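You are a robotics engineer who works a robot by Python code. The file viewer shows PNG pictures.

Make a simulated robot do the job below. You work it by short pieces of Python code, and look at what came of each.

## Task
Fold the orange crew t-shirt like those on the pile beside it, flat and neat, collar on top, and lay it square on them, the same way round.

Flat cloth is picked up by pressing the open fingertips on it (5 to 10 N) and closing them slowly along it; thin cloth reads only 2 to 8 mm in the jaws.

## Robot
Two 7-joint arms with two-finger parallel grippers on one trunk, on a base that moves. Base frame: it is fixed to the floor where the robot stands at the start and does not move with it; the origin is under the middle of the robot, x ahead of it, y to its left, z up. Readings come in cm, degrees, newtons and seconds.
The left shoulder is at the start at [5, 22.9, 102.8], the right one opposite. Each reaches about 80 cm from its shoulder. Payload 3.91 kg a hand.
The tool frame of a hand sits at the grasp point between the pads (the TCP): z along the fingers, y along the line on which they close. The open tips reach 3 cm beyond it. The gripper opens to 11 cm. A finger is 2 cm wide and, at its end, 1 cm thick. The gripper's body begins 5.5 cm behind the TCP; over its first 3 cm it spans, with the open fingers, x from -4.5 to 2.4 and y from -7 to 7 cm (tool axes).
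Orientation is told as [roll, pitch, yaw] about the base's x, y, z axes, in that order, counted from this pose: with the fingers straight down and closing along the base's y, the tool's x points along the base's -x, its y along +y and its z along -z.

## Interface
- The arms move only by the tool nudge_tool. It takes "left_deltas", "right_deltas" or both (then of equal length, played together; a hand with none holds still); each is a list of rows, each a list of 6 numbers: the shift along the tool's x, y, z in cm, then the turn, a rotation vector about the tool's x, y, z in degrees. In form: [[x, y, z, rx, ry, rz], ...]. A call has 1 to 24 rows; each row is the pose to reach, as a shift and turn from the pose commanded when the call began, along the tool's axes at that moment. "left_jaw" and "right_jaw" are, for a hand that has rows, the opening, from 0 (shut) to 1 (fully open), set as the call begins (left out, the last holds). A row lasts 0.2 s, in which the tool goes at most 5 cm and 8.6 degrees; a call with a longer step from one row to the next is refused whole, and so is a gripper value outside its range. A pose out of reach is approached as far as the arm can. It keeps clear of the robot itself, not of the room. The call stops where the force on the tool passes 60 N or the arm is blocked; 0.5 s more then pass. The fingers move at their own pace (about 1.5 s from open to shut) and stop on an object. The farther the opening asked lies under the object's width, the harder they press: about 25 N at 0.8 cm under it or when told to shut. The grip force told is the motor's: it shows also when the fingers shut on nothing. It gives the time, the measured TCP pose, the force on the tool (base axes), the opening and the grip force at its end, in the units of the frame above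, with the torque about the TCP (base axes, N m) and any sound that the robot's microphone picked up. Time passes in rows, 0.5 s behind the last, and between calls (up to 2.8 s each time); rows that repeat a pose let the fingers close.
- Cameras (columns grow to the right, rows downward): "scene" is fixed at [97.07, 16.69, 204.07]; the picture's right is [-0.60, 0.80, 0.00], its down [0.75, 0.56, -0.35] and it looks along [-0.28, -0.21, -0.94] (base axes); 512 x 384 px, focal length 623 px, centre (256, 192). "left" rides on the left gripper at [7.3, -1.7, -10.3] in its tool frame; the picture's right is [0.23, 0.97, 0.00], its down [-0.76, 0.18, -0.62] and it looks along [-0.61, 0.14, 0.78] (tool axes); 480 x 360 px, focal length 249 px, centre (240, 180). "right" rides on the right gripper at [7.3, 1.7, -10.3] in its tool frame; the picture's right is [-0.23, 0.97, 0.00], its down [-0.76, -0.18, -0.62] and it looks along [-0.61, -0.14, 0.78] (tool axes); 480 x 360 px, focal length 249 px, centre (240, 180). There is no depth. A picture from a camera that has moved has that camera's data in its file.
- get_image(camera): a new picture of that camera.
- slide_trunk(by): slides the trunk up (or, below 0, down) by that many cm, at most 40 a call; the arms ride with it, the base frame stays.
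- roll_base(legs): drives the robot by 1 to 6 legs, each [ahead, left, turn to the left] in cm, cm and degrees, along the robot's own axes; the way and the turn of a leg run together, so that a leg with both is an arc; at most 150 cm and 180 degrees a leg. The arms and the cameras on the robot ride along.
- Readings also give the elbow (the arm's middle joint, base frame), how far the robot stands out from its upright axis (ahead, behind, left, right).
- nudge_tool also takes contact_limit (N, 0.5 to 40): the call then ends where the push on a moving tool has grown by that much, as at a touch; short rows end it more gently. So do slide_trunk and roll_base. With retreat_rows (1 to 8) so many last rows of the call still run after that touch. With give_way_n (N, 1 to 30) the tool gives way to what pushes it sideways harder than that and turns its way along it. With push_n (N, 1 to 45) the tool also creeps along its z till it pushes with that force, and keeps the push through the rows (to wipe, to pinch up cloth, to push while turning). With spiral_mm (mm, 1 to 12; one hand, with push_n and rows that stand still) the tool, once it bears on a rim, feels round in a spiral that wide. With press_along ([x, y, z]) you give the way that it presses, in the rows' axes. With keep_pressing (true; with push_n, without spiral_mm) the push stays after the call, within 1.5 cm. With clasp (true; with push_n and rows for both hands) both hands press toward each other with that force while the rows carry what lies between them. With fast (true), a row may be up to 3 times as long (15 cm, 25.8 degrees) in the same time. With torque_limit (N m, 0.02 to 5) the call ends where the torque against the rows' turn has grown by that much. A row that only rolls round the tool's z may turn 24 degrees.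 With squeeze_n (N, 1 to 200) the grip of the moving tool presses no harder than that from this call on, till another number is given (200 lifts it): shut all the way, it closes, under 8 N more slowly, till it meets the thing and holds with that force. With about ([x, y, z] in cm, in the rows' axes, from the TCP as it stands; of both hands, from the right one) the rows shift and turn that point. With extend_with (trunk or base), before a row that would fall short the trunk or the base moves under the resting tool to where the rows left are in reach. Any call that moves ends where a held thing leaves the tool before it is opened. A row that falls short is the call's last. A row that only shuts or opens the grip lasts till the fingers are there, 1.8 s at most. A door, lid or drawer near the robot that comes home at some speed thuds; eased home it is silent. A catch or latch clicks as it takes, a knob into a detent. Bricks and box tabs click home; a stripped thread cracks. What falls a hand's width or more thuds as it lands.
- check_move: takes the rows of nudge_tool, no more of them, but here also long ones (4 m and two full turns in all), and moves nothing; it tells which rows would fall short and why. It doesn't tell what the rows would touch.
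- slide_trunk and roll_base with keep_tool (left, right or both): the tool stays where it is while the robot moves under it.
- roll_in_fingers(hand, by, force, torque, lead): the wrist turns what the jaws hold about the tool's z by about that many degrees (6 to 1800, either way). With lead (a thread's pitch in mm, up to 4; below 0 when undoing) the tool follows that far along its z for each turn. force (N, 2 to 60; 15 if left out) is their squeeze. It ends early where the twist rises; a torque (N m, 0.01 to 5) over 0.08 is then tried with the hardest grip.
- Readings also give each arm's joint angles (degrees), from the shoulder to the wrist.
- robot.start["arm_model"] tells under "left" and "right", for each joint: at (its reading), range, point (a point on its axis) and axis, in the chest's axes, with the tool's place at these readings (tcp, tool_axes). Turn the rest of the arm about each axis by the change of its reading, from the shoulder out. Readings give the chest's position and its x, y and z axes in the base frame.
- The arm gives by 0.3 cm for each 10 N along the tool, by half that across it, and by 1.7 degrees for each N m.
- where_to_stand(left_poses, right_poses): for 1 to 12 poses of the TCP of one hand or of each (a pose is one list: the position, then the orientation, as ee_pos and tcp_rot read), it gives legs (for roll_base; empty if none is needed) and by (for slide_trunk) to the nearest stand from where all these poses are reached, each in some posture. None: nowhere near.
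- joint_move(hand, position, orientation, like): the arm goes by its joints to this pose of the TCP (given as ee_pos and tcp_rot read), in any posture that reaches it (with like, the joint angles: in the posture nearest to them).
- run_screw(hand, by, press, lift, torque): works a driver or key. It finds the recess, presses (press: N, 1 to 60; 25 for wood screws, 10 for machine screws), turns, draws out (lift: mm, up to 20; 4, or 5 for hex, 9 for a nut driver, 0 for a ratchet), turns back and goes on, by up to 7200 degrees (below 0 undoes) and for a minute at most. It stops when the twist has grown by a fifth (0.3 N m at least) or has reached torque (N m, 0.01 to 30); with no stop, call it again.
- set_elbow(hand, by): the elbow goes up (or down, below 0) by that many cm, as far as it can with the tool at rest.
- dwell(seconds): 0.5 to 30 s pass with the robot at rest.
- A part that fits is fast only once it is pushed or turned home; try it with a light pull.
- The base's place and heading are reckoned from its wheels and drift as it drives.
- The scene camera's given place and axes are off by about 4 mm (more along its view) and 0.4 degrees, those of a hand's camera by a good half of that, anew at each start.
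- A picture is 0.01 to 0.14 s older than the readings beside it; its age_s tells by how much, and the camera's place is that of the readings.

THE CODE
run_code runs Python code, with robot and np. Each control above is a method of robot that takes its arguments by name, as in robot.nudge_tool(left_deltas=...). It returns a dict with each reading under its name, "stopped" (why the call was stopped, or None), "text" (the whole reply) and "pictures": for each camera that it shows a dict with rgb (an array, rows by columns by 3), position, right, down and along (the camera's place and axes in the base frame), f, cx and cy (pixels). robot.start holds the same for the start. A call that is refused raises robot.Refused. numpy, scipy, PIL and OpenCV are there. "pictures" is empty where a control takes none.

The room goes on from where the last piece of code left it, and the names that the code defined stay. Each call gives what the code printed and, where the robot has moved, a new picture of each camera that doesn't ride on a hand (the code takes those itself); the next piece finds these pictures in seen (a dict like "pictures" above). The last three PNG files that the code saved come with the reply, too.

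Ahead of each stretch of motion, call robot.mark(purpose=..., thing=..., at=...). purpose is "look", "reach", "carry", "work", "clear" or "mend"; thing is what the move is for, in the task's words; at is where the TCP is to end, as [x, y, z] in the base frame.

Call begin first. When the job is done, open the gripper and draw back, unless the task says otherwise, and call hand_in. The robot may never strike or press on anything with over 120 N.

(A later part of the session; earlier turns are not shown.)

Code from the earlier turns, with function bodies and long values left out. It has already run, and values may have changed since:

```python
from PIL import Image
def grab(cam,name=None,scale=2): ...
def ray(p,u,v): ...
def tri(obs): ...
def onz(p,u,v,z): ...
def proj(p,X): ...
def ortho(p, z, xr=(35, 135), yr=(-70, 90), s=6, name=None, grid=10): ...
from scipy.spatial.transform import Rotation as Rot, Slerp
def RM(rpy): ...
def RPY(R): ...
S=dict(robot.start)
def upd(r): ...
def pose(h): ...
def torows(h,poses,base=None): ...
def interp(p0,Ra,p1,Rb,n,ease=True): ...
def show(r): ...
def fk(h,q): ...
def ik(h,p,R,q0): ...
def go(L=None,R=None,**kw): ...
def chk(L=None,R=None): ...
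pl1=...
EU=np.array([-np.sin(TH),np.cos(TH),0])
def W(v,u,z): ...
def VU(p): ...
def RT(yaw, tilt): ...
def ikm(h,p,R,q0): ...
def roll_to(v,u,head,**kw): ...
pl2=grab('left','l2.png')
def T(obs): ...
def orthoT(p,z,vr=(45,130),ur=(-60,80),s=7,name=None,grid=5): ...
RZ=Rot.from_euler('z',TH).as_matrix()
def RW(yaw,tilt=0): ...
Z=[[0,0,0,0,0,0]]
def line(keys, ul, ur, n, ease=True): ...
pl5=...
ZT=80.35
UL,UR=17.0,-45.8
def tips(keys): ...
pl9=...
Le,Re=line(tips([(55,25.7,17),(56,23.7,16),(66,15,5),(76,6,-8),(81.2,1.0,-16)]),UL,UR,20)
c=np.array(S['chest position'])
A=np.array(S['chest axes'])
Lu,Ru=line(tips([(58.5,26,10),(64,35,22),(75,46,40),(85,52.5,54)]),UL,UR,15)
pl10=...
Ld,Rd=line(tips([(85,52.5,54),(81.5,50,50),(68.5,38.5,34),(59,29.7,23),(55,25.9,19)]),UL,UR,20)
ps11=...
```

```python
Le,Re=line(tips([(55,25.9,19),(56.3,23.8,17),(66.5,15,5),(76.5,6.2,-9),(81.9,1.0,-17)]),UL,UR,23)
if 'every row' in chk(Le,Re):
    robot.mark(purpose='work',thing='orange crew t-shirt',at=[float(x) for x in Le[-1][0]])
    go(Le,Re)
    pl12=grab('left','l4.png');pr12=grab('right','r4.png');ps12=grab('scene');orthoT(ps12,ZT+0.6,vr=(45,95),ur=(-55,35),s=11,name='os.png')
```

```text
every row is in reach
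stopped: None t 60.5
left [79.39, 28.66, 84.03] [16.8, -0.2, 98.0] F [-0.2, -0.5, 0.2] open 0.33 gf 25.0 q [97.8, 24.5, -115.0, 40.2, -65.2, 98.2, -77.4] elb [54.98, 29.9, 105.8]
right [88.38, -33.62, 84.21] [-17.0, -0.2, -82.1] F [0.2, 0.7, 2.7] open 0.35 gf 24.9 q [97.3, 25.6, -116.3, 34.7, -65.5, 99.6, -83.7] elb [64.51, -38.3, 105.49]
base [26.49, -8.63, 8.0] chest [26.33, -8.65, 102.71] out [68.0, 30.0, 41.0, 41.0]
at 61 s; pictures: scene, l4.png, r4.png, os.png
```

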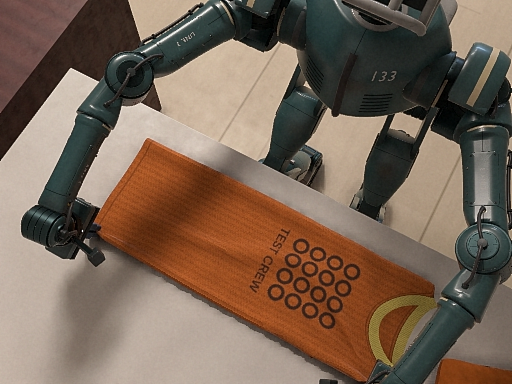

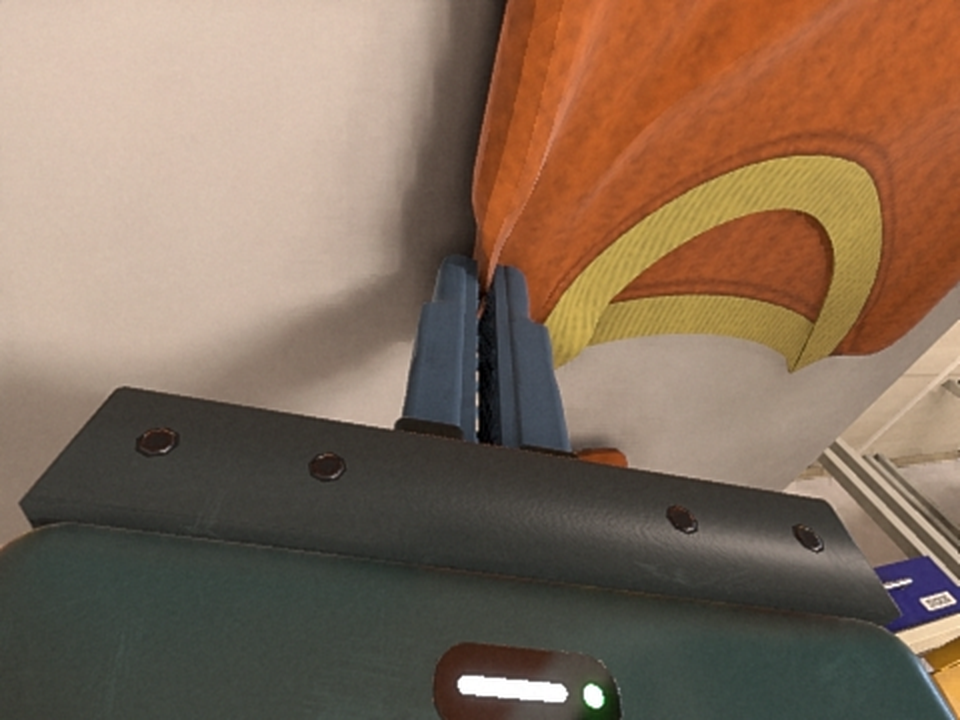

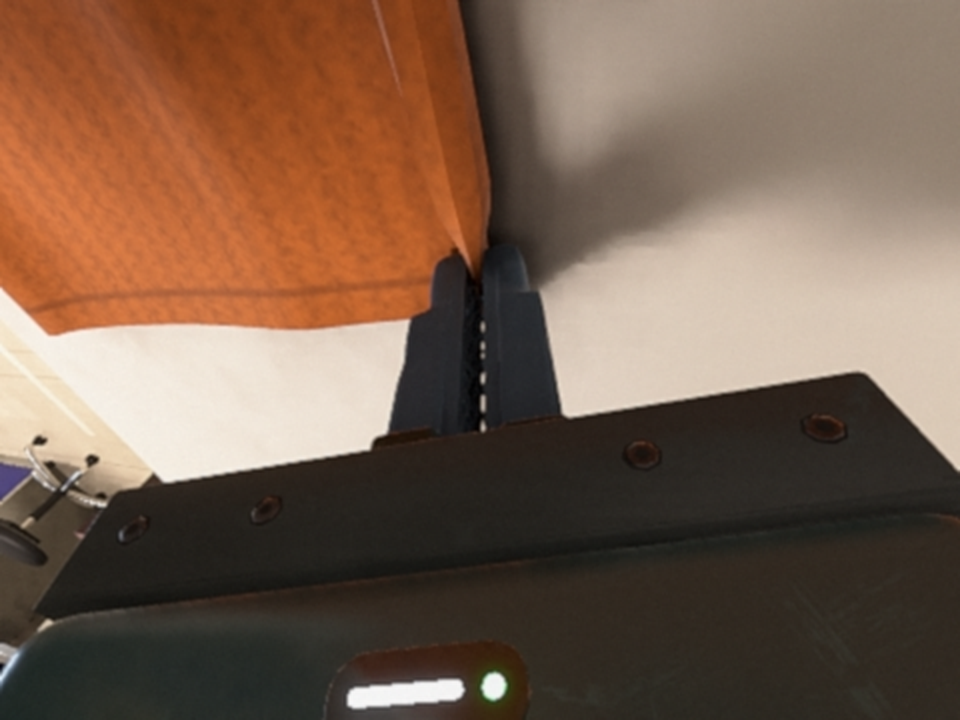

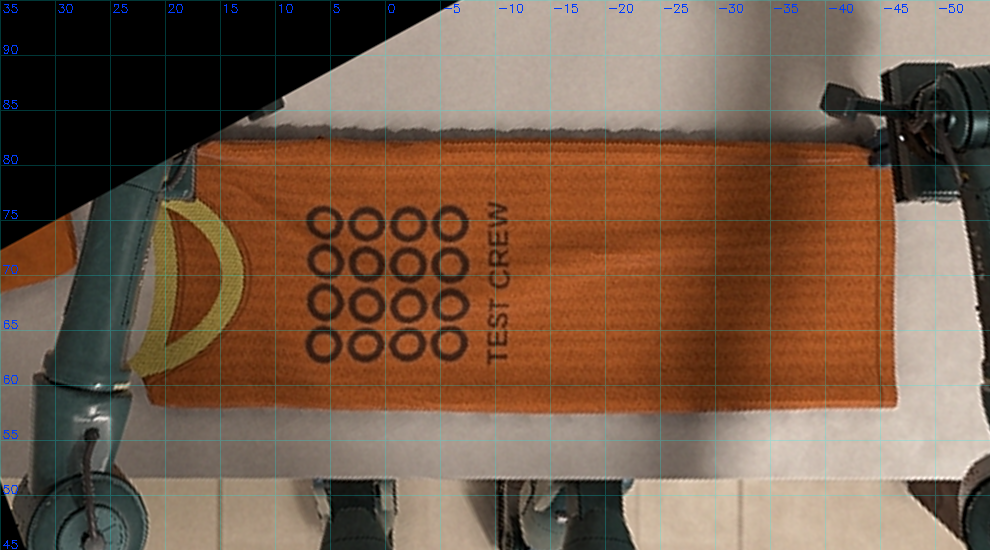

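```python
print('far-right',T([(pl2,302,160),(pl5,303,265),(pl9,54,210),(pl10,708,310)]))
print('near-right',T([(pl2,574,95),(pl5,609,262),(pl9,338,209)]))
ims=[orthoT(p,82.3,vr=(56,104),ur=(22,72),s=10) for p in(pl2,pl5,pl9,pl10)]
Image.fromarray(np.vstack([np.hstack(ims[:2]),np.hstack(ims[2:])])).save('o.png')
Image.fromarray(ps12['rgb']).crop((250,260,470,384)).resize((1100,620),Image.BICUBIC).save('c.png')
```

```text
far-right (array([97.2, 35.1, 82.6]), [0.42, 0.49, 0.25, 1.06])
near-right (array([71.9, 27. , 82.6]), [0.09, 0.32, 0.23])
at 61 s; pictures: o.png, c.png
```

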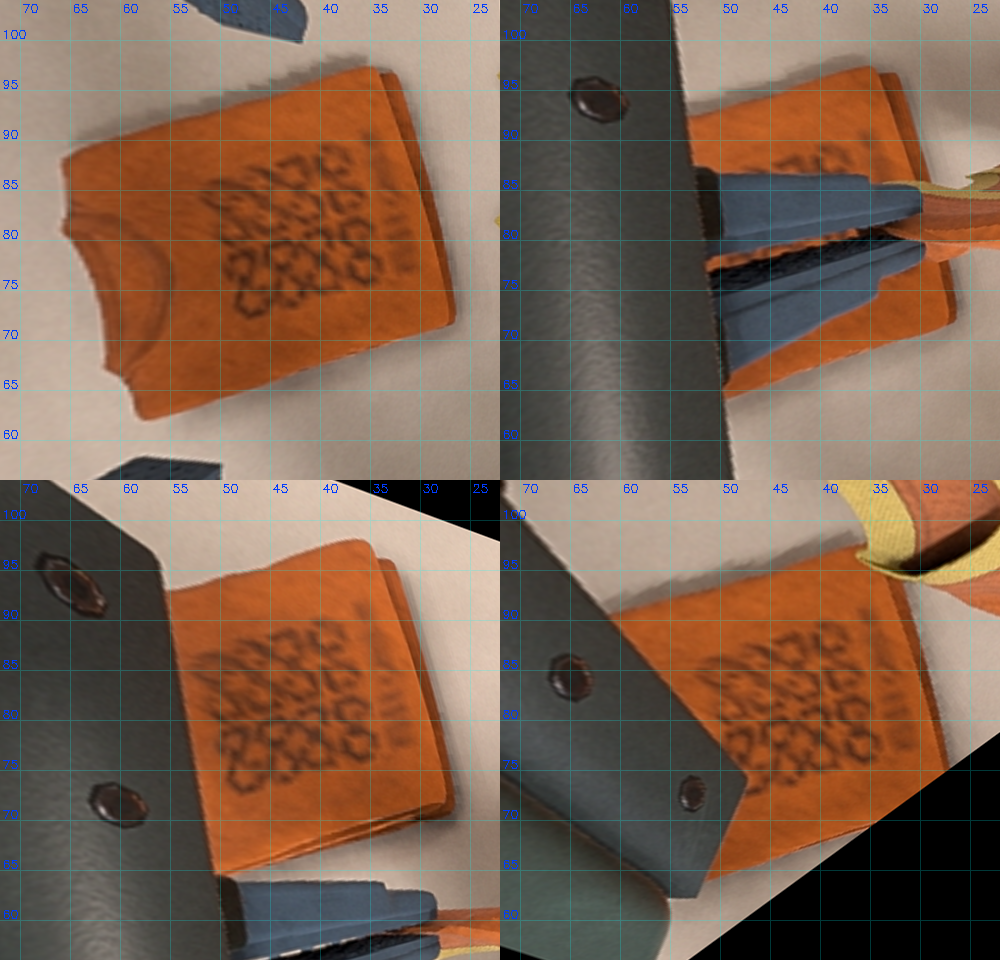

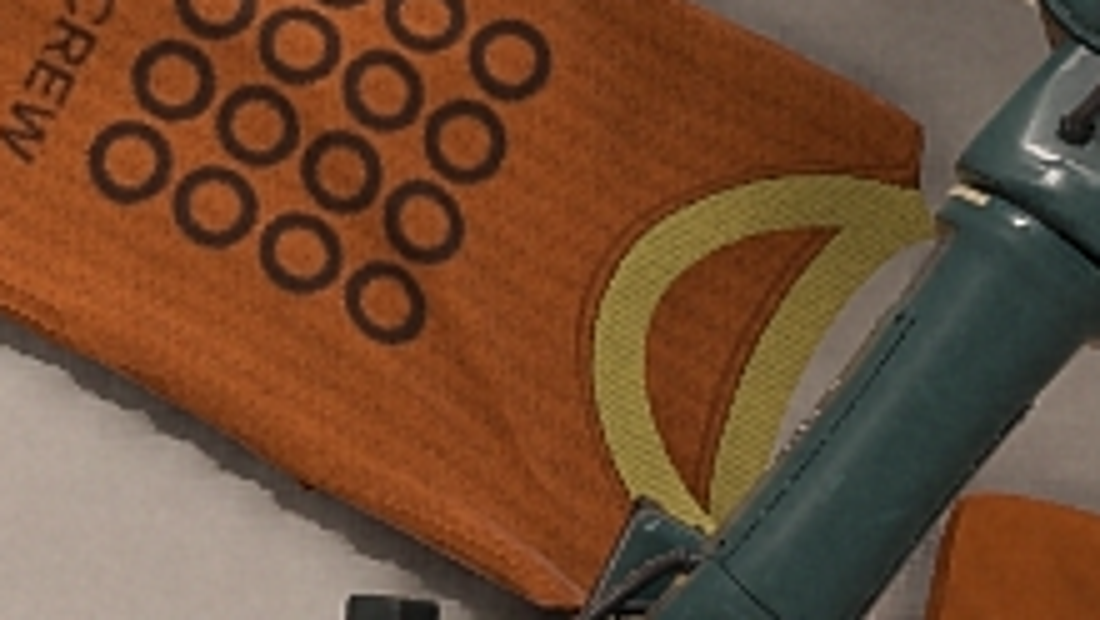

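```python
Le,Re=line(tips([(81.9,1.0,-17),(83.4,1.1,-14),(84.9,1.0,-10)]),UL,UR,5)
if 'every row' in chk(Le,Re):
    robot.mark(purpose='work',thing='orange crew t-shirt',at=[float(x) for x in Le[-1][0]])
    go(Le,Re)
    ps13=grab('scene');orthoT(ps13,ZT+0.6,vr=(45,95),ur=(-55,35),s=11,name='os.png')
```

```text
every row is in reach
stopped: None t 62.0
left [82.15, 29.22, 84.18] [10.3, 0.2, 98.5] F [-0.2, -0.3, 0.1] open 0.33 gf 25.1 q [97.1, 22.4, -114.1, 34.9, -66.6, 93.6, -79.8] elb [55.61, 28.91, 105.51]
right [91.17, -32.89, 84.52] [-10.5, 0.0, -81.4] F [0.1, 0.4, 1.6] open 0.33 gf 25.2 q [96.5, 22.6, -115.2, 28.6, -66.6, 95.2, -86.9] elb [64.9, -36.61, 105.22]
base [26.49, -8.63, 8.0] chest [26.34, -8.66, 102.71] out [68.0, 30.0, 40.0, 40.0]
at 62 s; pictures: scene, os.png
```

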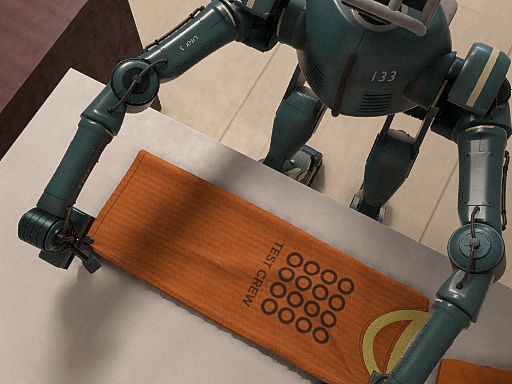

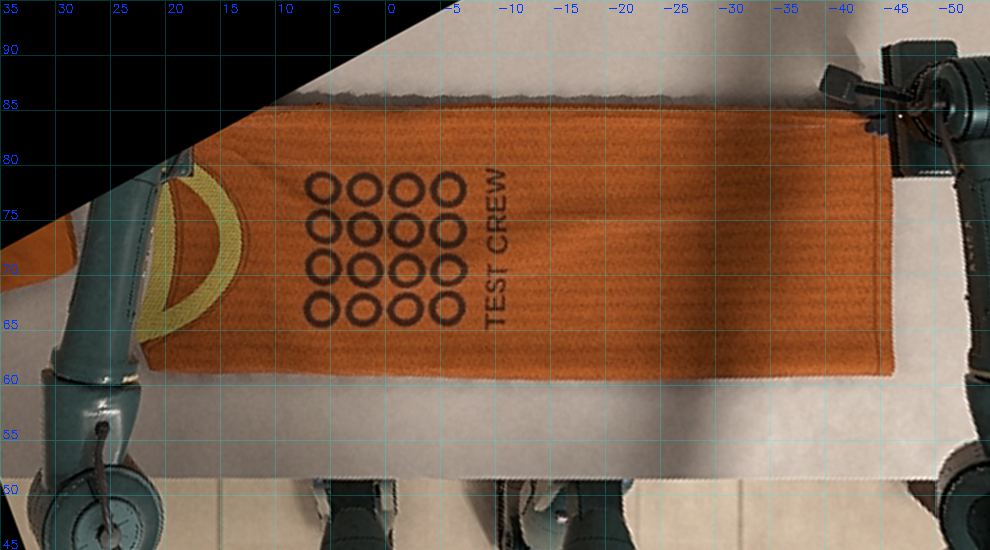

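```python
def onplane(p,u,v,n,d):
    o,r=ray(p,u,v);return o+r*(d-o@n)/(r@n)
for nm,(a,b),uu in[('chest keel bottom',(670,232),-12.3),('keel top',(705,108),-12.3),('R knee',(595,180),-22.5),('L knee',(795,265),-2),('R ankle',(545,330),-22.5)]:
    X=VU(onplane(ps11,a/2,b/2,EU,uu));print(nm,(X-[24.8,0,0]).round(1))
PA=np.radians(17.3);av=np.array([-np.sin(PA),np.cos(PA)]);bv=np.array([np.cos(PA),np.sin(PA)]);PF=np.array([84.5,31.05])
def RP(yaw,tilt,ang):  # table frame; closing along the strip; tilt>0: fingers point toward the collar end
    return Rot.from_euler('z',ang,degrees=True).as_matrix()@Rot.from_euler('x',tilt,degrees=True).as_matrix()@RM([0,0,yaw])
def place_pose(far,s,h,tilt,half=6.9,zt=82.6):
    c=PF+av*(s-3*np.sin(np.radians(tilt)))+bv*(half if far else -half)
    return np.r_[c,zt+h+3*np.cos(np.radians(tilt))],RP(180 if far else 0,tilt,17.3)
def wrist(p,R): return p-19*R[:,2]
res=[]
for farhand in('left','right'):
  for v0 in(28,30,32):
    for u0 in range(26,66,2):
      for hd in(-20,-10,0,10,17,25):
        for cz in(105,110,115,120):
          Rb=Rot.from_euler('z',hd,degrees=True).as_matrix();m=0
          for s,h,t in[(38,35,40),(19,19,28),(1,1,15)]:
            for hand,sg in(('left',1),('right',-1)):
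                p,Rm=place_pose(hand==farhand,s,h,t);w=Rb.T@(wrist(p,Rm)-[v0,u0,cz])
                m=max(m,np.linalg.norm(w-[5,sg*22.9,0]))
          res.append((round(m,1),farhand,v0,u0,hd,cz))
for fh in('left','right'):
  for v0 in(28,30,32): print(sorted([r for r in res if r[1]==fh and r[2]==v0])[:3])
```

```text
chest keel bottom [ 11.1 -12.3  85.2]
keel top [  9.8 -12.3 107.1]
R knee [  8.6 -22.5  83.9]
L knee [-125.1   -2.  -157.6]
R ankle [ 19.3 -22.5  63.8]
[(np.float64(61.4), 'left', 28, 40, -20, 115), (np.float64(61.5), 'left', 28, 38, -20, 120), (np.float64(61.9), 'left', 28, 42, -20, 110)]
[(np.float64(59.8), 'left', 30, 38, -20, 120), (np.float64(59.8), 'left', 30, 40, -20, 115), (np.float64(60.2), 'left', 30, 42, -20, 110)]
[(np.float64(58.1), 'left', 32, 38, -20, 120), (np.float64(58.1), 'left', 32, 40, -20, 115), (np.float64(58.7), 'left', 32, 42, -20, 110)]
[(np.float64(64.1), 'right', 28, 30, 25, 115), (np.float64(64.2), 'right', 28, 28, 25, 120), (np.float64(64.2), 'right', 28, 38, 10, 120)]
[(np.float64(62.7), 'right', 30, 34, 17, 120), (np.float64(62.7), 'right', 30, 38, 10, 120), (np.float64(62.8), 'right', 30, 30, 25, 115)]
[(np.float64(61.1), 'right', 32, 34, 17, 120), (np.float64(61.2), 'right', 32, 36, 17, 115), (np.float64(61.2), 'right', 32, 38, 10, 120)]
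at 62 s; pictures: none, as the robot has not moved
```

```python
print('purple box',T([(pl1,893,412),(pl2,891,457)]))
def torob(p,Rm,st):
    v0,u0,hd,cz=st;Rb=Rot.from_euler('z',hd,degrees=True).as_matrix();return Rb.T@(np.array(p)-[v0,u0,cz]),Rb.T@Rm
def emu(p,Rm):
    c=np.array(S['chest position']);A=np.array(S['chest axes']).T;return c+A@p,A@Rm
keys=[(38,36,30),(28,28,27),(19,19,23),(10,10,19),(1,1,15)]
for st in[(33,40,-10,115),(34,40,-15,115),(34,42,-15,115),(34,38,-10,118),(35,40,-5,115)]:
    print(st);PP={}
    for hand in('left','right'):
        q=np.array([110,20,-100,50,-80,85,10.] if hand=='left' else [110,20,-100,50,-80,85,-130.]);PP[hand]=[];o=[]
        for s,h,t in keys:
            p,Rm=torob(*place_pose(hand=='left',s,h,t),st);q,e,m=ikm(hand,p,Rm,q);o.append((round(e,1),round(m),int(q[3])));PP[hand].append(emu(p,Rm))
        print(' ',hand,o,q.round())
    mid={h:emu(*torob([79.8+0.5 if h=='left' else 66.8,-13.6,105],RP(180 if h=='left' else 0,0,0),(24.8,-12.8,0,110))) for h in PP}
    chk([mid['left']]+PP['left'],[mid['right']]+PP['right'])
```

```text
purple box (array([-15.8, 104.9,  66.6]), [0.27, 0.27])
(33, 40, -10, 115)
  left [(np.float64(0.0), 0, 86), (np.float64(0.0), 9, 84), (np.float64(0.0), 16, 77), (np.float64(0.0), 21, 59), (np.float64(0.1), 4, 8)] [ 80. -19. -95.   8. -99.  93.  55.]
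  right [(np.float64(0.9), 0, 54), (np.float64(0.0), 15, 74), (np.float64(0.0), 27, 86), (np.float64(0.0), 38, 90), (np.float64(0.0), 27, 86)] [  78.   23.  -92.   87.  -88.   74. -145.]
right hand would fall short: row 2 (row 2: the arm would meet the robot's body; short by 2.4 cm and 3.0 degrees; another posture of the arm reaches the last pose; with extend_with the robot looks for a place from which the rows are in reach)
(34, 40, -15, 115)
  left [(np.float64(0.0), 0, 94), (np.float64(0.0), 7, 92), (np.float64(0.0), 16, 86), (np.float64(0.0), 22, 71), (np.float64(0.0), 24, 41)] [  85.    1. -106.   41.  -86.   90.   73.]
  right [(np.float64(2.6), 0, 59), (np.float64(0.0), 9, 71), (np.float64(0.0), 22, 84), (np.float64(0.0), 32, 87), (np.float64(0.0), 25, 83)] [  78.   17.  -92.   84.  -88.   75. -147.]
right hand would fall short: row 2, 3 (row 2: the arm would meet the robot's body; short by 5.5 cm and 7.0 degrees; another posture of the arm reaches the last pose; with extend_with the robot looks for a place from which the rows are in reach)
(34, 42, -15, 115)
  left [(np.float64(0.0), 0, 93), (np.float64(0.0), 8, 91), (np.float64(0.0), 16, 83), (np.float64(0.0), 21, 67), (np.float64(0.0), 19, 33)] [  84.   -4. -104.   33.  -88.   92.   70.]
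  right [(np.float64(1.1), 0, 58), (np.float64(0.0), 13, 75), (np.float64(0.0), 25, 86), (np.float64(0.0), 35, 89), (np.float64(0.0), 23, 84)] [  78.   20.  -92.   84.  -88.   75. -149.]
right hand would fall short: row 2 (row 2: the arm would meet the robot's body; short by 3.0 cm and 4.0 degrees; another posture of the arm reaches the last pose; with extend_with the robot looks for a place from which the rows are in reach)
(34, 38, -10, 118)
  left [(np.float64(0.0), 1, 93), (np.float64(0.0), 10, 91), (np.float64(0.0), 18, 83), (np.float64(0.0), 23, 66), (np.float64(0.0), 16, 29)] [  79.   -7. -101.   30.  -94.   90.   66.]
  right [(np.float64(1.9), 0, 60), (np.float64(0.0), 12, 75), (np.float64(0.0), 25, 87), (np.float64(0.0), 36, 90), (np.float64(0.0), 29, 86)] [  75.   20.  -94.   86.  -91.   71. -143.]
right hand would fall short: row 2 (row 2: the arm would meet the robot's body; short by 3.5 cm and 4.0 degrees; another posture of the arm reaches the last pose; with extend_with the robot looks for a place from which the rows are in reach)
(35, 40, -5, 115)
  left [(np.float64(0.0), 2, 86), (np.float64(0.0), 10, 84), (np.float64(0.0), 17, 76), (np.float64(0.0), 21, 58), (np.float64(0.4), 0, 10)] [  79.  -23.  -90.   11. -104.   93.   57.]
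  right [(np.float64(0.0), 5, 61), (np.float64(0.0), 22, 84), (np.float64(0.0), 35, 96), (np.float64(0.0), 42, 101), (np.float64(0.0), 33, 97)] [  78.   32.  -93.   97.  -90.   72. -139.]
left hand would fall short: row 6 (row 6: joint 2 at its end (1 is at the shoulder); short by 0.7 cm and 0.0 degrees; the last pose is in reach with the trunk moved by -5.0 cm; with extend_with the robot looks for a place from which the rows are in reach)
at 62 s; pictures: scene
```

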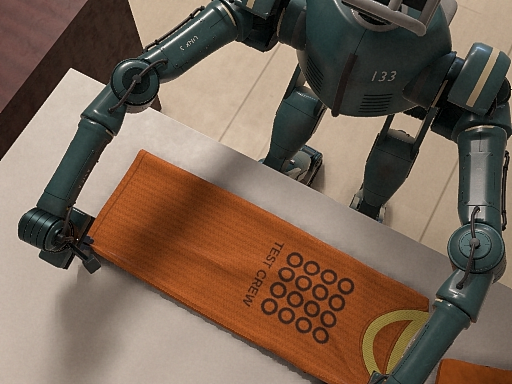

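```python
def RP2(yaw,tilt,ang,pitch=0):
    return Rot.from_euler('z',ang,degrees=True).as_matrix()@Rot.from_euler('x',tilt,degrees=True).as_matrix()@Rot.from_euler('y',-pitch,degrees=True).as_matrix()@RM([0,0,yaw])
def place_pose(far,s,h,tilt,pitch=0,half=6.8,zt=82.6):
    Rm=RP2(180 if far else 0,tilt,17.3,pitch);c=PF+av*s+bv*(half if far else -half)
    return np.r_[c,zt+h]-3*Rm[:,2],Rm
out=[]
for st in[(v,u,hd,cz) for v in(33,34.5) for u in(40,43,46) for hd in(-10,-5,0) for cz in(114,118)]:
    keys=[(38,36,25,3),(19,19,20,6),(1,1,12,9)];ms=[]
    for hand in('left','right'):
        q=np.array([110,20,-100,50,-80,85,10.] if hand=='left' else [110,20,-100,50,-80,85,-130.])
        for s,h,t,pt in keys:
            p,Rm=torob(*place_pose(hand=='left',s,h,t,pt),st);q,e,m=ikm(hand,p,Rm,q);ms.append(round(m-10*e))
    out.append((min(ms),st,ms))
out.sort(reverse=True)
for o in out[:6]:
    print(o);st=o[1]
    keys=[(38,36,25,3),(28,28,22,5),(19,19,20,6),(10,10,16,8),(1,1,12,9)]
    PP={hand:[emu(*torob(*place_pose(hand=='left',*k),st)) for k in keys] for hand in('left','right')}
    mid={h:emu(*torob([80.3 if h=='left' else 66.8,-13.6,105],RP(180 if h=='left' else 0,0,0),(24.8,-12.8,0,110))) for h in PP}
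    chk([mid['left']]+PP['left'],[mid['right']]+PP['right'])
```

```text
(4, (34.5, 43, -10, 118), [5, 21, 12, 4, 34, 34])
every row is in reach
(3, (34.5, 46, -10, 114), [3, 20, 4, 9, 39, 31])
every row is in reach
(3, (34.5, 40, -5, 118), [6, 22, 10, 3, 35, 41])
every row is in reach
(3, (33, 43, -10, 118), [5, 21, 8, 3, 33, 31])
every row is in reach
(2, (34.5, 43, -5, 114), [4, 20, 2, 8, 40, 37])
every row is in reach
(2, (34.5, 43, -10, 114), [2, 20, 14, 3, 34, 35])
every row is in reach
at 62 s; pictures: scene
```

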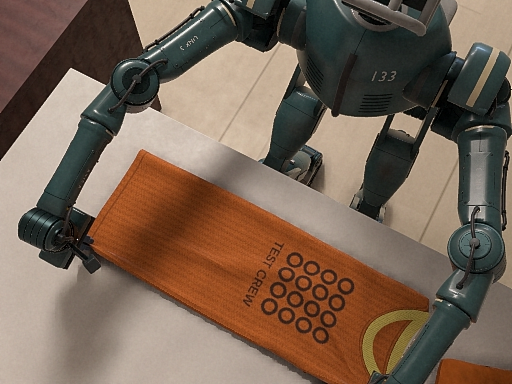

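```python
from scipy.interpolate import PchipInterpolator
def spline(P,Rs,n,ease=0.65,d=None):
    P=np.array(P,float)
    if d is None: d=np.r_[0,np.cumsum(np.linalg.norm(np.diff(P,axis=0),axis=1))]
    d=np.array(d,float)/d[-1];f=PchipInterpolator(d,P);sl=Slerp(d,Rot.from_matrix(Rs));o=[]
    for i in range(1,n+1):
        t=i/n;t=min(1,(1-ease)*t+ease*t*t*(3-2*t));o.append((f(t),sl(t).as_matrix()))
    return o
def TW(p,Rm): return RZ@np.array(p,float),RZ@Rm
UM=-13.8
L0,R0_=line([(85.4,84.2,-10),(85.5,84.5,-10),(85.7,85.4,-10)],UL,UR,3,ease=False)
L1=spline([L0[-1][0],W(85,UL-0.5,89.5),W(82.5,4,93),W(80.4,UM,89)],[L0[-1][1],RW(95,-8),RW(135,-3),RW(180)],18,0.4,d=[0,6,21,38])
R1=spline([R0_[-1][0],W(84.5,UR+0.5,89.8),W(75,-32,93.3),W(66.9,UM,89.3)],[R0_[-1][1],RW(-85,-8),RW(-45,-3),RW(0)],18,0.4,d=[0,6,21,38])
L=L0+L1;R=R0_+R1
if 'every row' in chk(L,R):
    robot.mark(purpose='reach',thing='orange crew t-shirt',at=[float(x) for x in L[-1][0]])
    go(L,R,left_jaw=0.55,right_jaw=0.55)
    pl14=grab('left','l4.png');pr14=grab('right');ps14=grab('scene');orthoT(ps14,ZT+0.6,vr=(45,95),ur=(-55,35),s=11,name='os.png')
    a=orthoT(pl14,ZT+0.6,vr=(54,94),ur=(-32,4),s=14,grid=2);b=orthoT(pr14,ZT+0.6,vr=(54,94),ur=(-32,4),s=14,grid=2)
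    Image.fromarray(np.hstack([a,b])).save('o.png')
```

```text
every row is in reach
stopped: None t 67.0
left [81.4, -2.09, 88.9] [-0.1, 0.0, -171.5] F [-0.2, 0.0, 0.5] open 6.03 gf 0.0 q [110.1, -2.8, -120.0, 53.9, -55.1, 79.2, 48.2] elb [57.6, 15.6, 112.5]
right [68.3, -3.99, 89.16] [-0.1, -0.1, 8.1] F [-0.1, -0.1, 0.2] open 6.09 gf 0.1 q [110.2, 16.3, -104.0, 97.3, -71.7, 80.0, -103.0] elb [63.81, -33.39, 112.81]
base [26.49, -8.63, 8.0] chest [26.35, -8.66, 102.77] out [66.0, 30.0, 30.0, 36.0]
at 67 s; pictures: scene, l4.png, os.png, o.png
```

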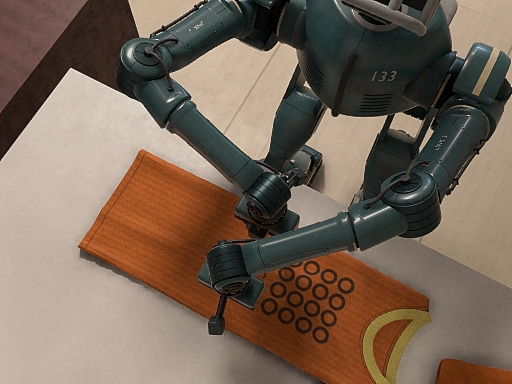

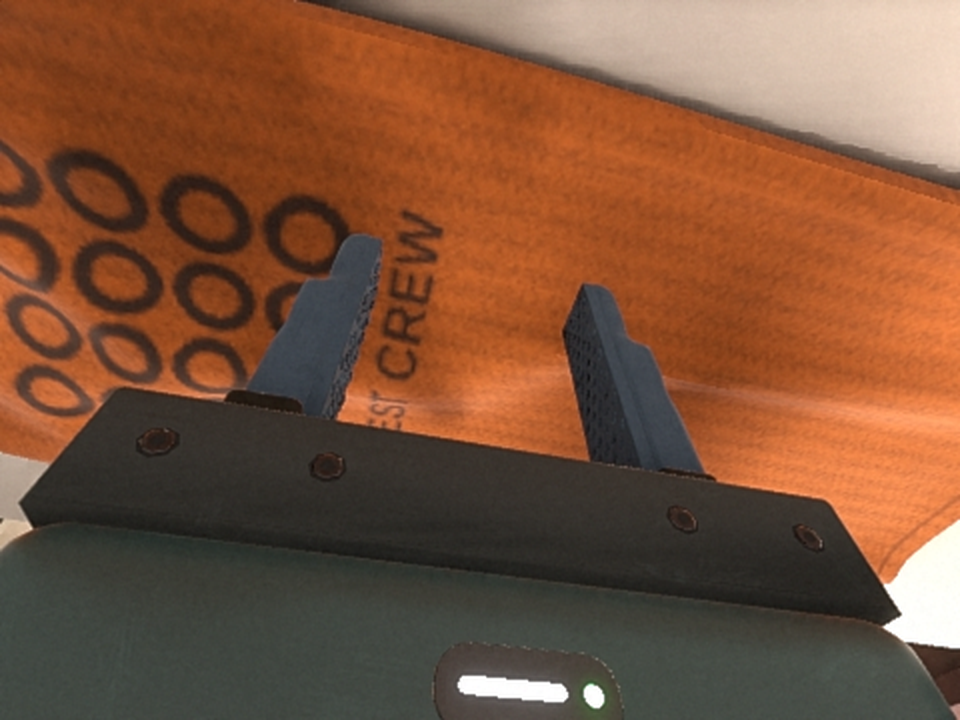

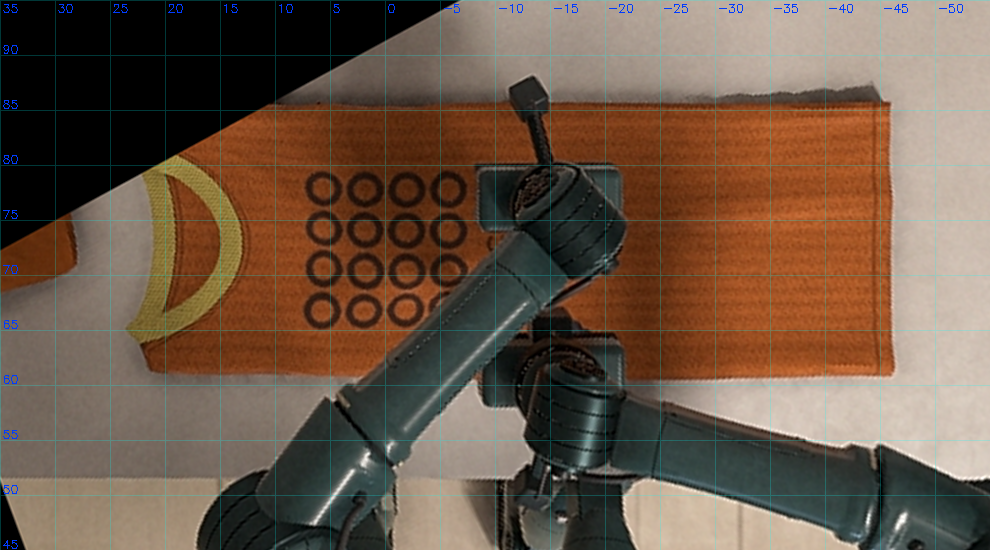

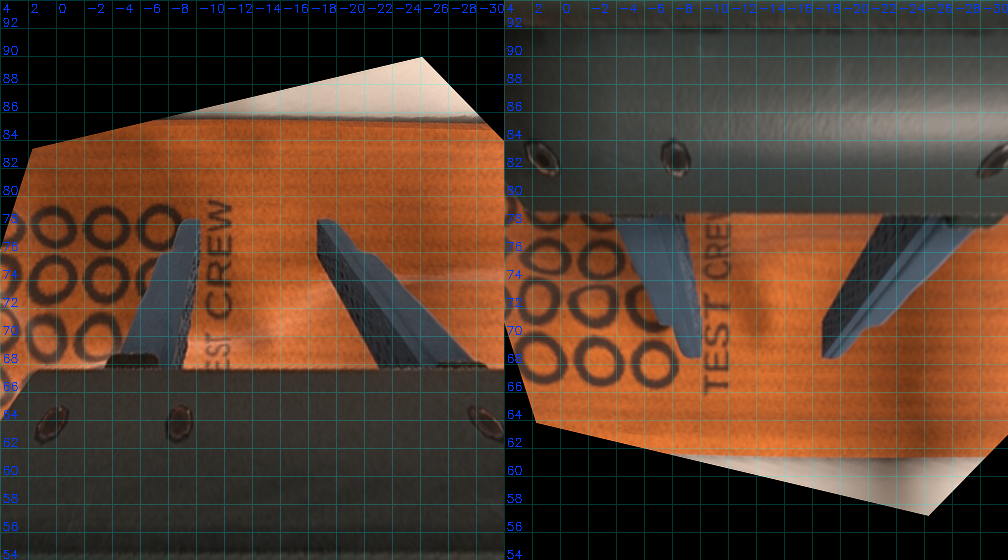

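```python
Image.fromarray(pr14['rgb']).resize((960,720),Image.LANCZOS).save('r4.png')
ims=[]
for z in(80.6,81.4,82.2):
    a=orthoT(pl14,z,vr=(62,84),ur=(-16,10),s=16,grid=2);b=orthoT(pr14,z,vr=(62,84),ur=(-16,10),s=16,grid=2);c=orthoT(ps13,z,vr=(61.5,83.5),ur=(-15,11),s=16,grid=2)
    ims.append(np.hstack([a,b,c]))
Image.fromarray(np.vstack(ims)).save('o.png')
```

```text
at 67 s; pictures: r4.png, o.png
```

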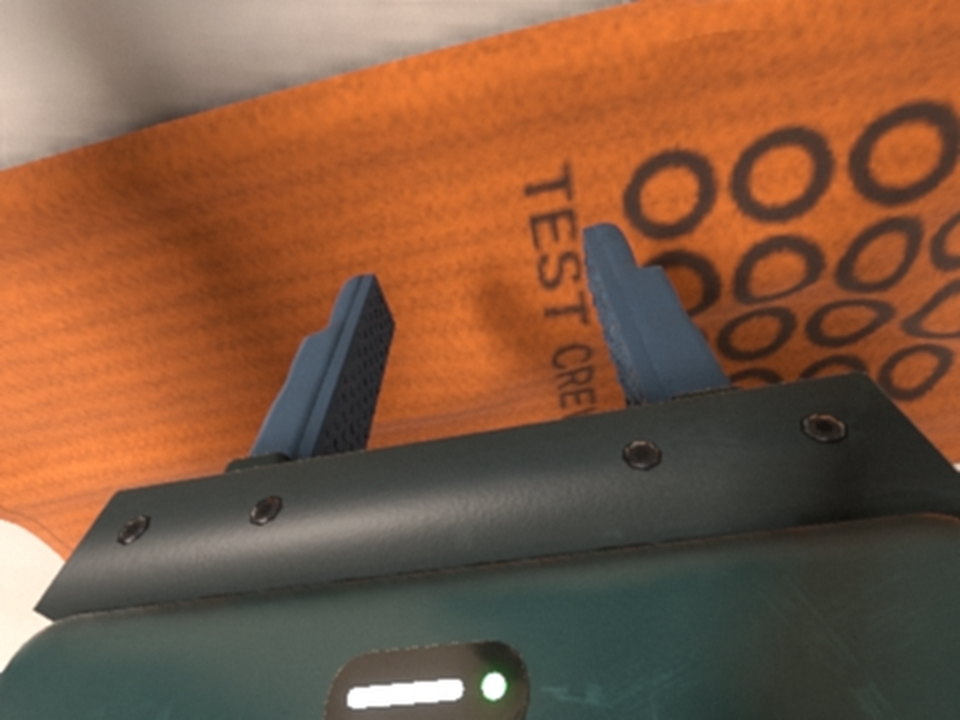

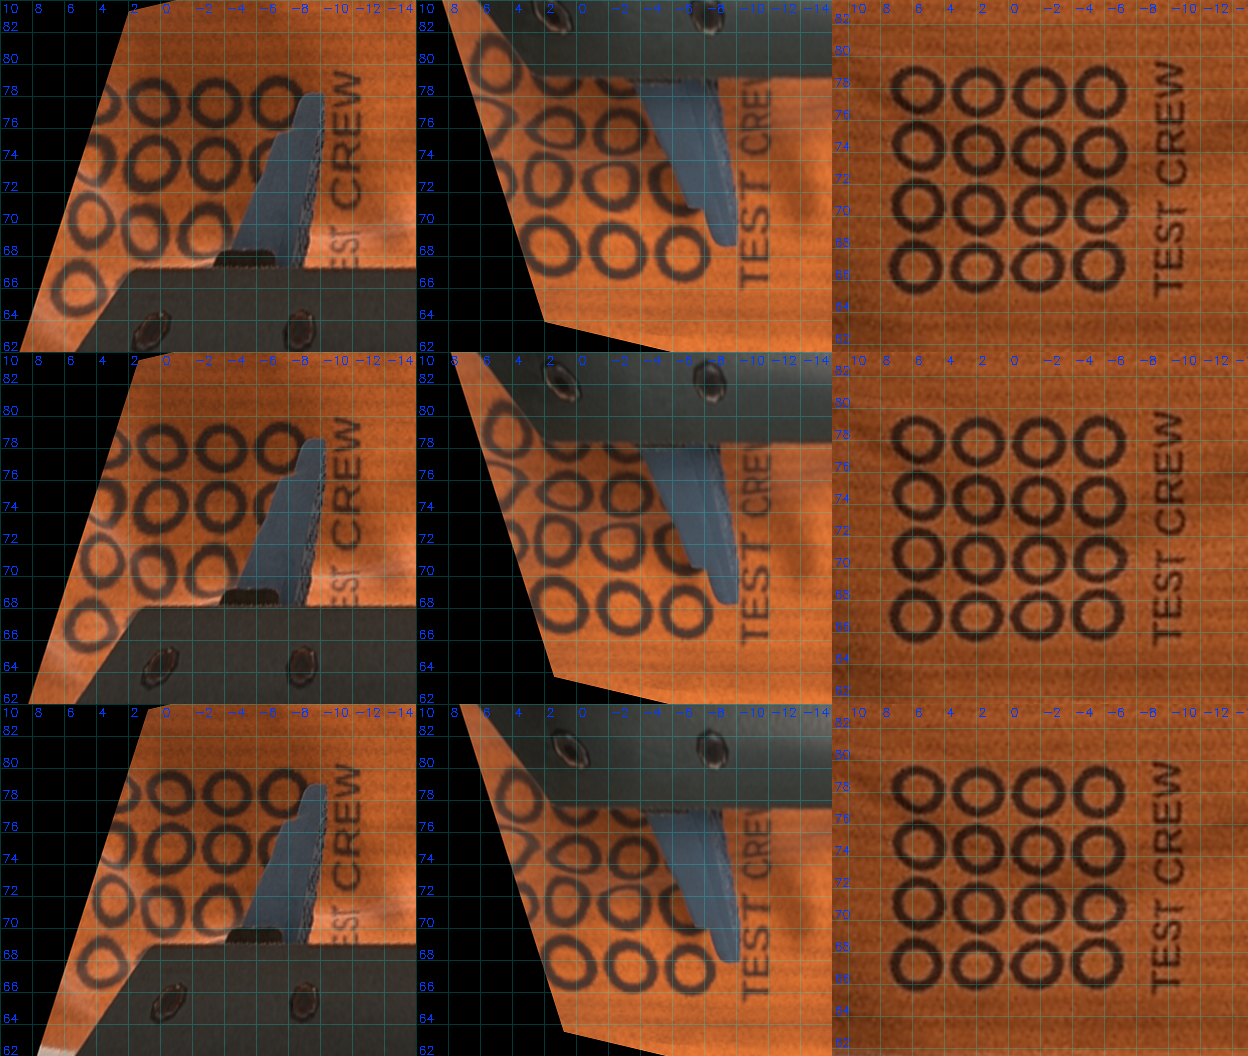

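```python
UM=-14.0
L=interp(*pose('left'),W(80.2,UM,84.3),RW(180),4);R=interp(*pose('right'),W(66.8,UM,84.6),RW(0),4)
robot.mark(purpose='reach',thing='orange crew t-shirt',at=[float(x) for x in W(80.2,UM,83.4)])
go(L,R)
r=upd(robot.nudge_tool(left_deltas=Z*6,right_deltas=Z*6,push_n=8));show(r)
if min(r['left_contact_force'][2],r['right_contact_force'][2])>4.5:
    robot.mark(purpose='work',thing='orange crew t-shirt',at=[float(x) for x in W(80.2,UM,83.4)])
    r=upd(robot.nudge_tool(left_deltas=Z*9,right_deltas=Z*9,push_n=8,left_jaw=0,right_jaw=0,squeeze_n=7.5));show(r)
pl15=grab('left','l4.png');pr15=grab('right','r4.png');ps15=grab('scene');orthoT(ps15,ZT+0.6,vr=(45,95),ur=(-55,35),s=11,name='os.png');
```

```text
stopped: None t 68.3
left [81.39, -2.22, 84.3] [-0.1, -0.1, -172.1] F [-0.2, -0.2, 0.4] open 6.03 gf 0.1 q [105.9, -3.2, -121.5, 54.8, -57.3, 74.8, 48.7] elb [58.19, 15.59, 110.18]
right [68.1, -4.19, 84.65] [-0.1, -0.1, 8.5] F [0.2, 0.3, 0.3] open 6.09 gf 0.1 q [107.0, 15.9, -108.1, 98.9, -75.5, 74.9, -102.0] elb [64.39, -33.1, 111.0]
base [26.49, -8.63, 8.0] chest [26.35, -8.65, 102.71] out [66.0, 30.0, 30.0, 35.0]
stopped: None t 69.7
left [81.39, -2.28, 83.27] [0.1, 0.1, -172.0] F [-0.9, 0.9, 7.2] open 6.03 gf 0.1 q [104.8, -3.3, -121.9, 54.7, -57.9, 73.6, 48.9] elb [58.29, 15.49, 109.6]
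right [68.04, -4.19, 83.65] [-0.1, -0.3, 8.5] F [0.3, -1.3, 9.1] open 6.09 gf 0.3 q [105.9, 15.7, -108.8, 98.9, -76.7, 73.9, -101.6] elb [64.5, -33.0, 110.4]
base [26.49, -8.63, 8.0] chest [26.23, -8.67, 102.73] out [66.0, 30.0, 30.0, 35.0]
stopped: None t 76.0
left [81.42, -2.31, 83.26] [0.2, 0.1, -171.9] F [-0.8, 0.2, 8.9] open 1.36 gf 4.9 q [104.7, -3.2, -121.7, 54.6, -58.0, 73.7, 49.0] elb [58.4, 15.51, 109.51]
right [68.07, -4.19, 83.68] [0.3, -0.1, 8.6] F [0.3, -0.2, 7.7] open 0.9 gf 5.5 q [105.7, 16.0, -108.4, 98.9, -76.7, 74.0, -101.9] elb [64.49, -33.11, 110.29]
base [26.49, -8.63, 8.0] chest [26.24, -8.67, 102.72] out [66.0, 30.0, 30.0, 36.0]
at 76 s; pictures: scene, l4.png, r4.png, os.png
```

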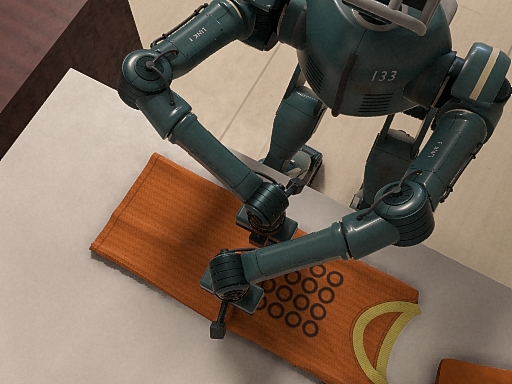

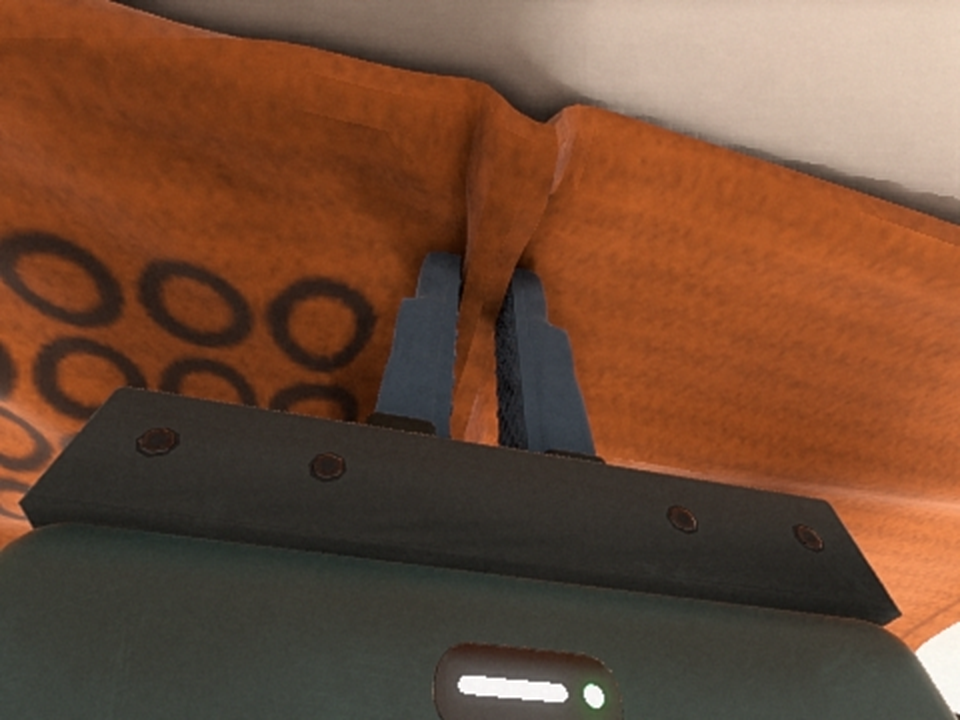

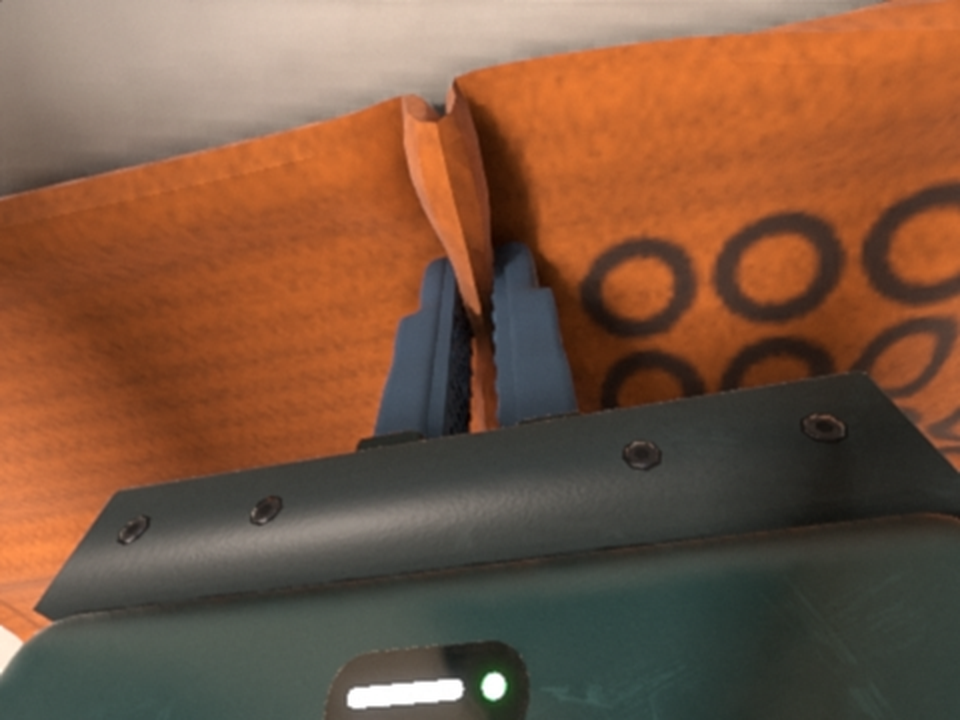

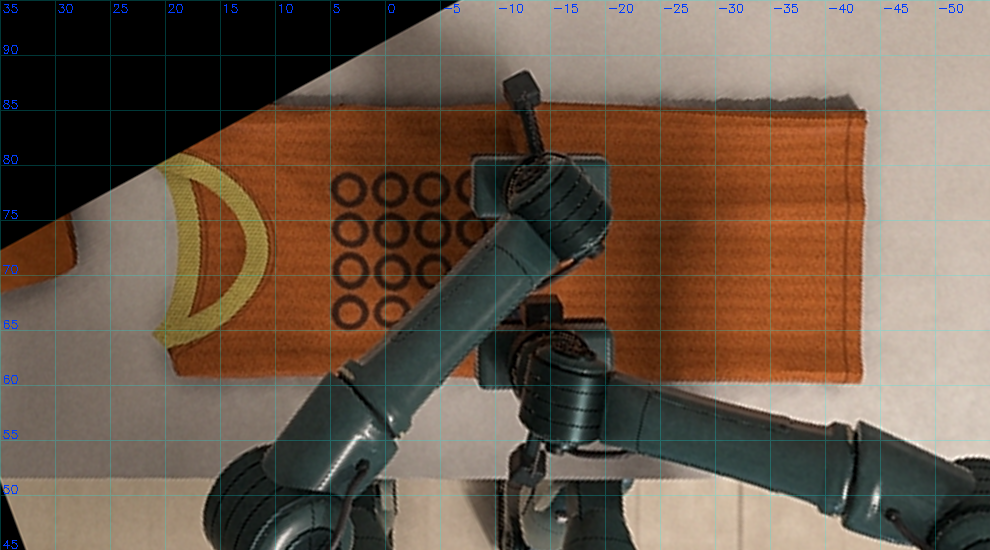

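```python
L=[pose('left')]*2+interp(*pose('left'),W(80.2,UM,105),RW(180),13);R=[pose('right')]*2+interp(*pose('right'),W(66.8,UM,105.4),RW(0),13)
if 'every row' in chk(L,R):
    robot.mark(purpose='work',thing='orange crew t-shirt',at=[float(x) for x in W(80.2,UM,120.3)])
    r=go(L,R,squeeze_n=200)
    pa=grab('scene','s.png')
    if r['stopped'] is None and min(r['left_opening'],r['right_opening'])>0.3:
        r=upd(robot.slide_trunk(by=15.3));show(r)
    pl16=grab('left','l4.png');pr16=grab('right','r4.png');ps16=grab('scene')
```

```text
every row is in reach
stopped: None t 79.6
left [81.4, -2.3, 104.53] [-0.3, -0.1, -172.0] F [-0.1, -0.2, -0.4] open 0.77 gf 13.1 q [119.0, -9.9, -112.8, 31.7, -52.3, 101.1, 39.2] elb [55.6, 11.42, 116.7]
right [68.09, -4.19, 105.02] [0.0, 0.0, 8.2] F [0.2, 0.3, -0.2] open 0.88 gf 6.2 q [123.5, 14.8, -94.8, 84.8, -58.0, 96.8, -109.5] elb [60.59, -33.0, 119.4]
base [26.49, -8.63, 8.0] chest [26.35, -8.68, 102.71] out [66.0, 30.0, 30.0, 35.0]
stopped: None t 82.4
left [81.45, -2.28, 119.74] [-0.3, -0.1, -172.0] F [0.1, -0.3, -0.1] open 0.77 gf 12.2 q [119.3, -9.9, -114.0, 31.9, -51.1, 100.7, 39.1] elb [55.6, 11.4, 132.1]
right [68.17, -4.15, 120.2] [0.0, 0.0, 8.2] F [0.4, 0.3, -0.9] open 0.88 gf 5.9 q [123.4, 14.7, -94.8, 84.7, -58.1, 96.8, -109.5] elb [60.71, -32.89, 134.7]
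base [26.49, -8.63, 8.0] chest [26.38, -8.66, 118.01] out [66.0, 30.0, 30.0, 35.0]
at 84 s; pictures: scene, s.png, l4.png, r4.png
```

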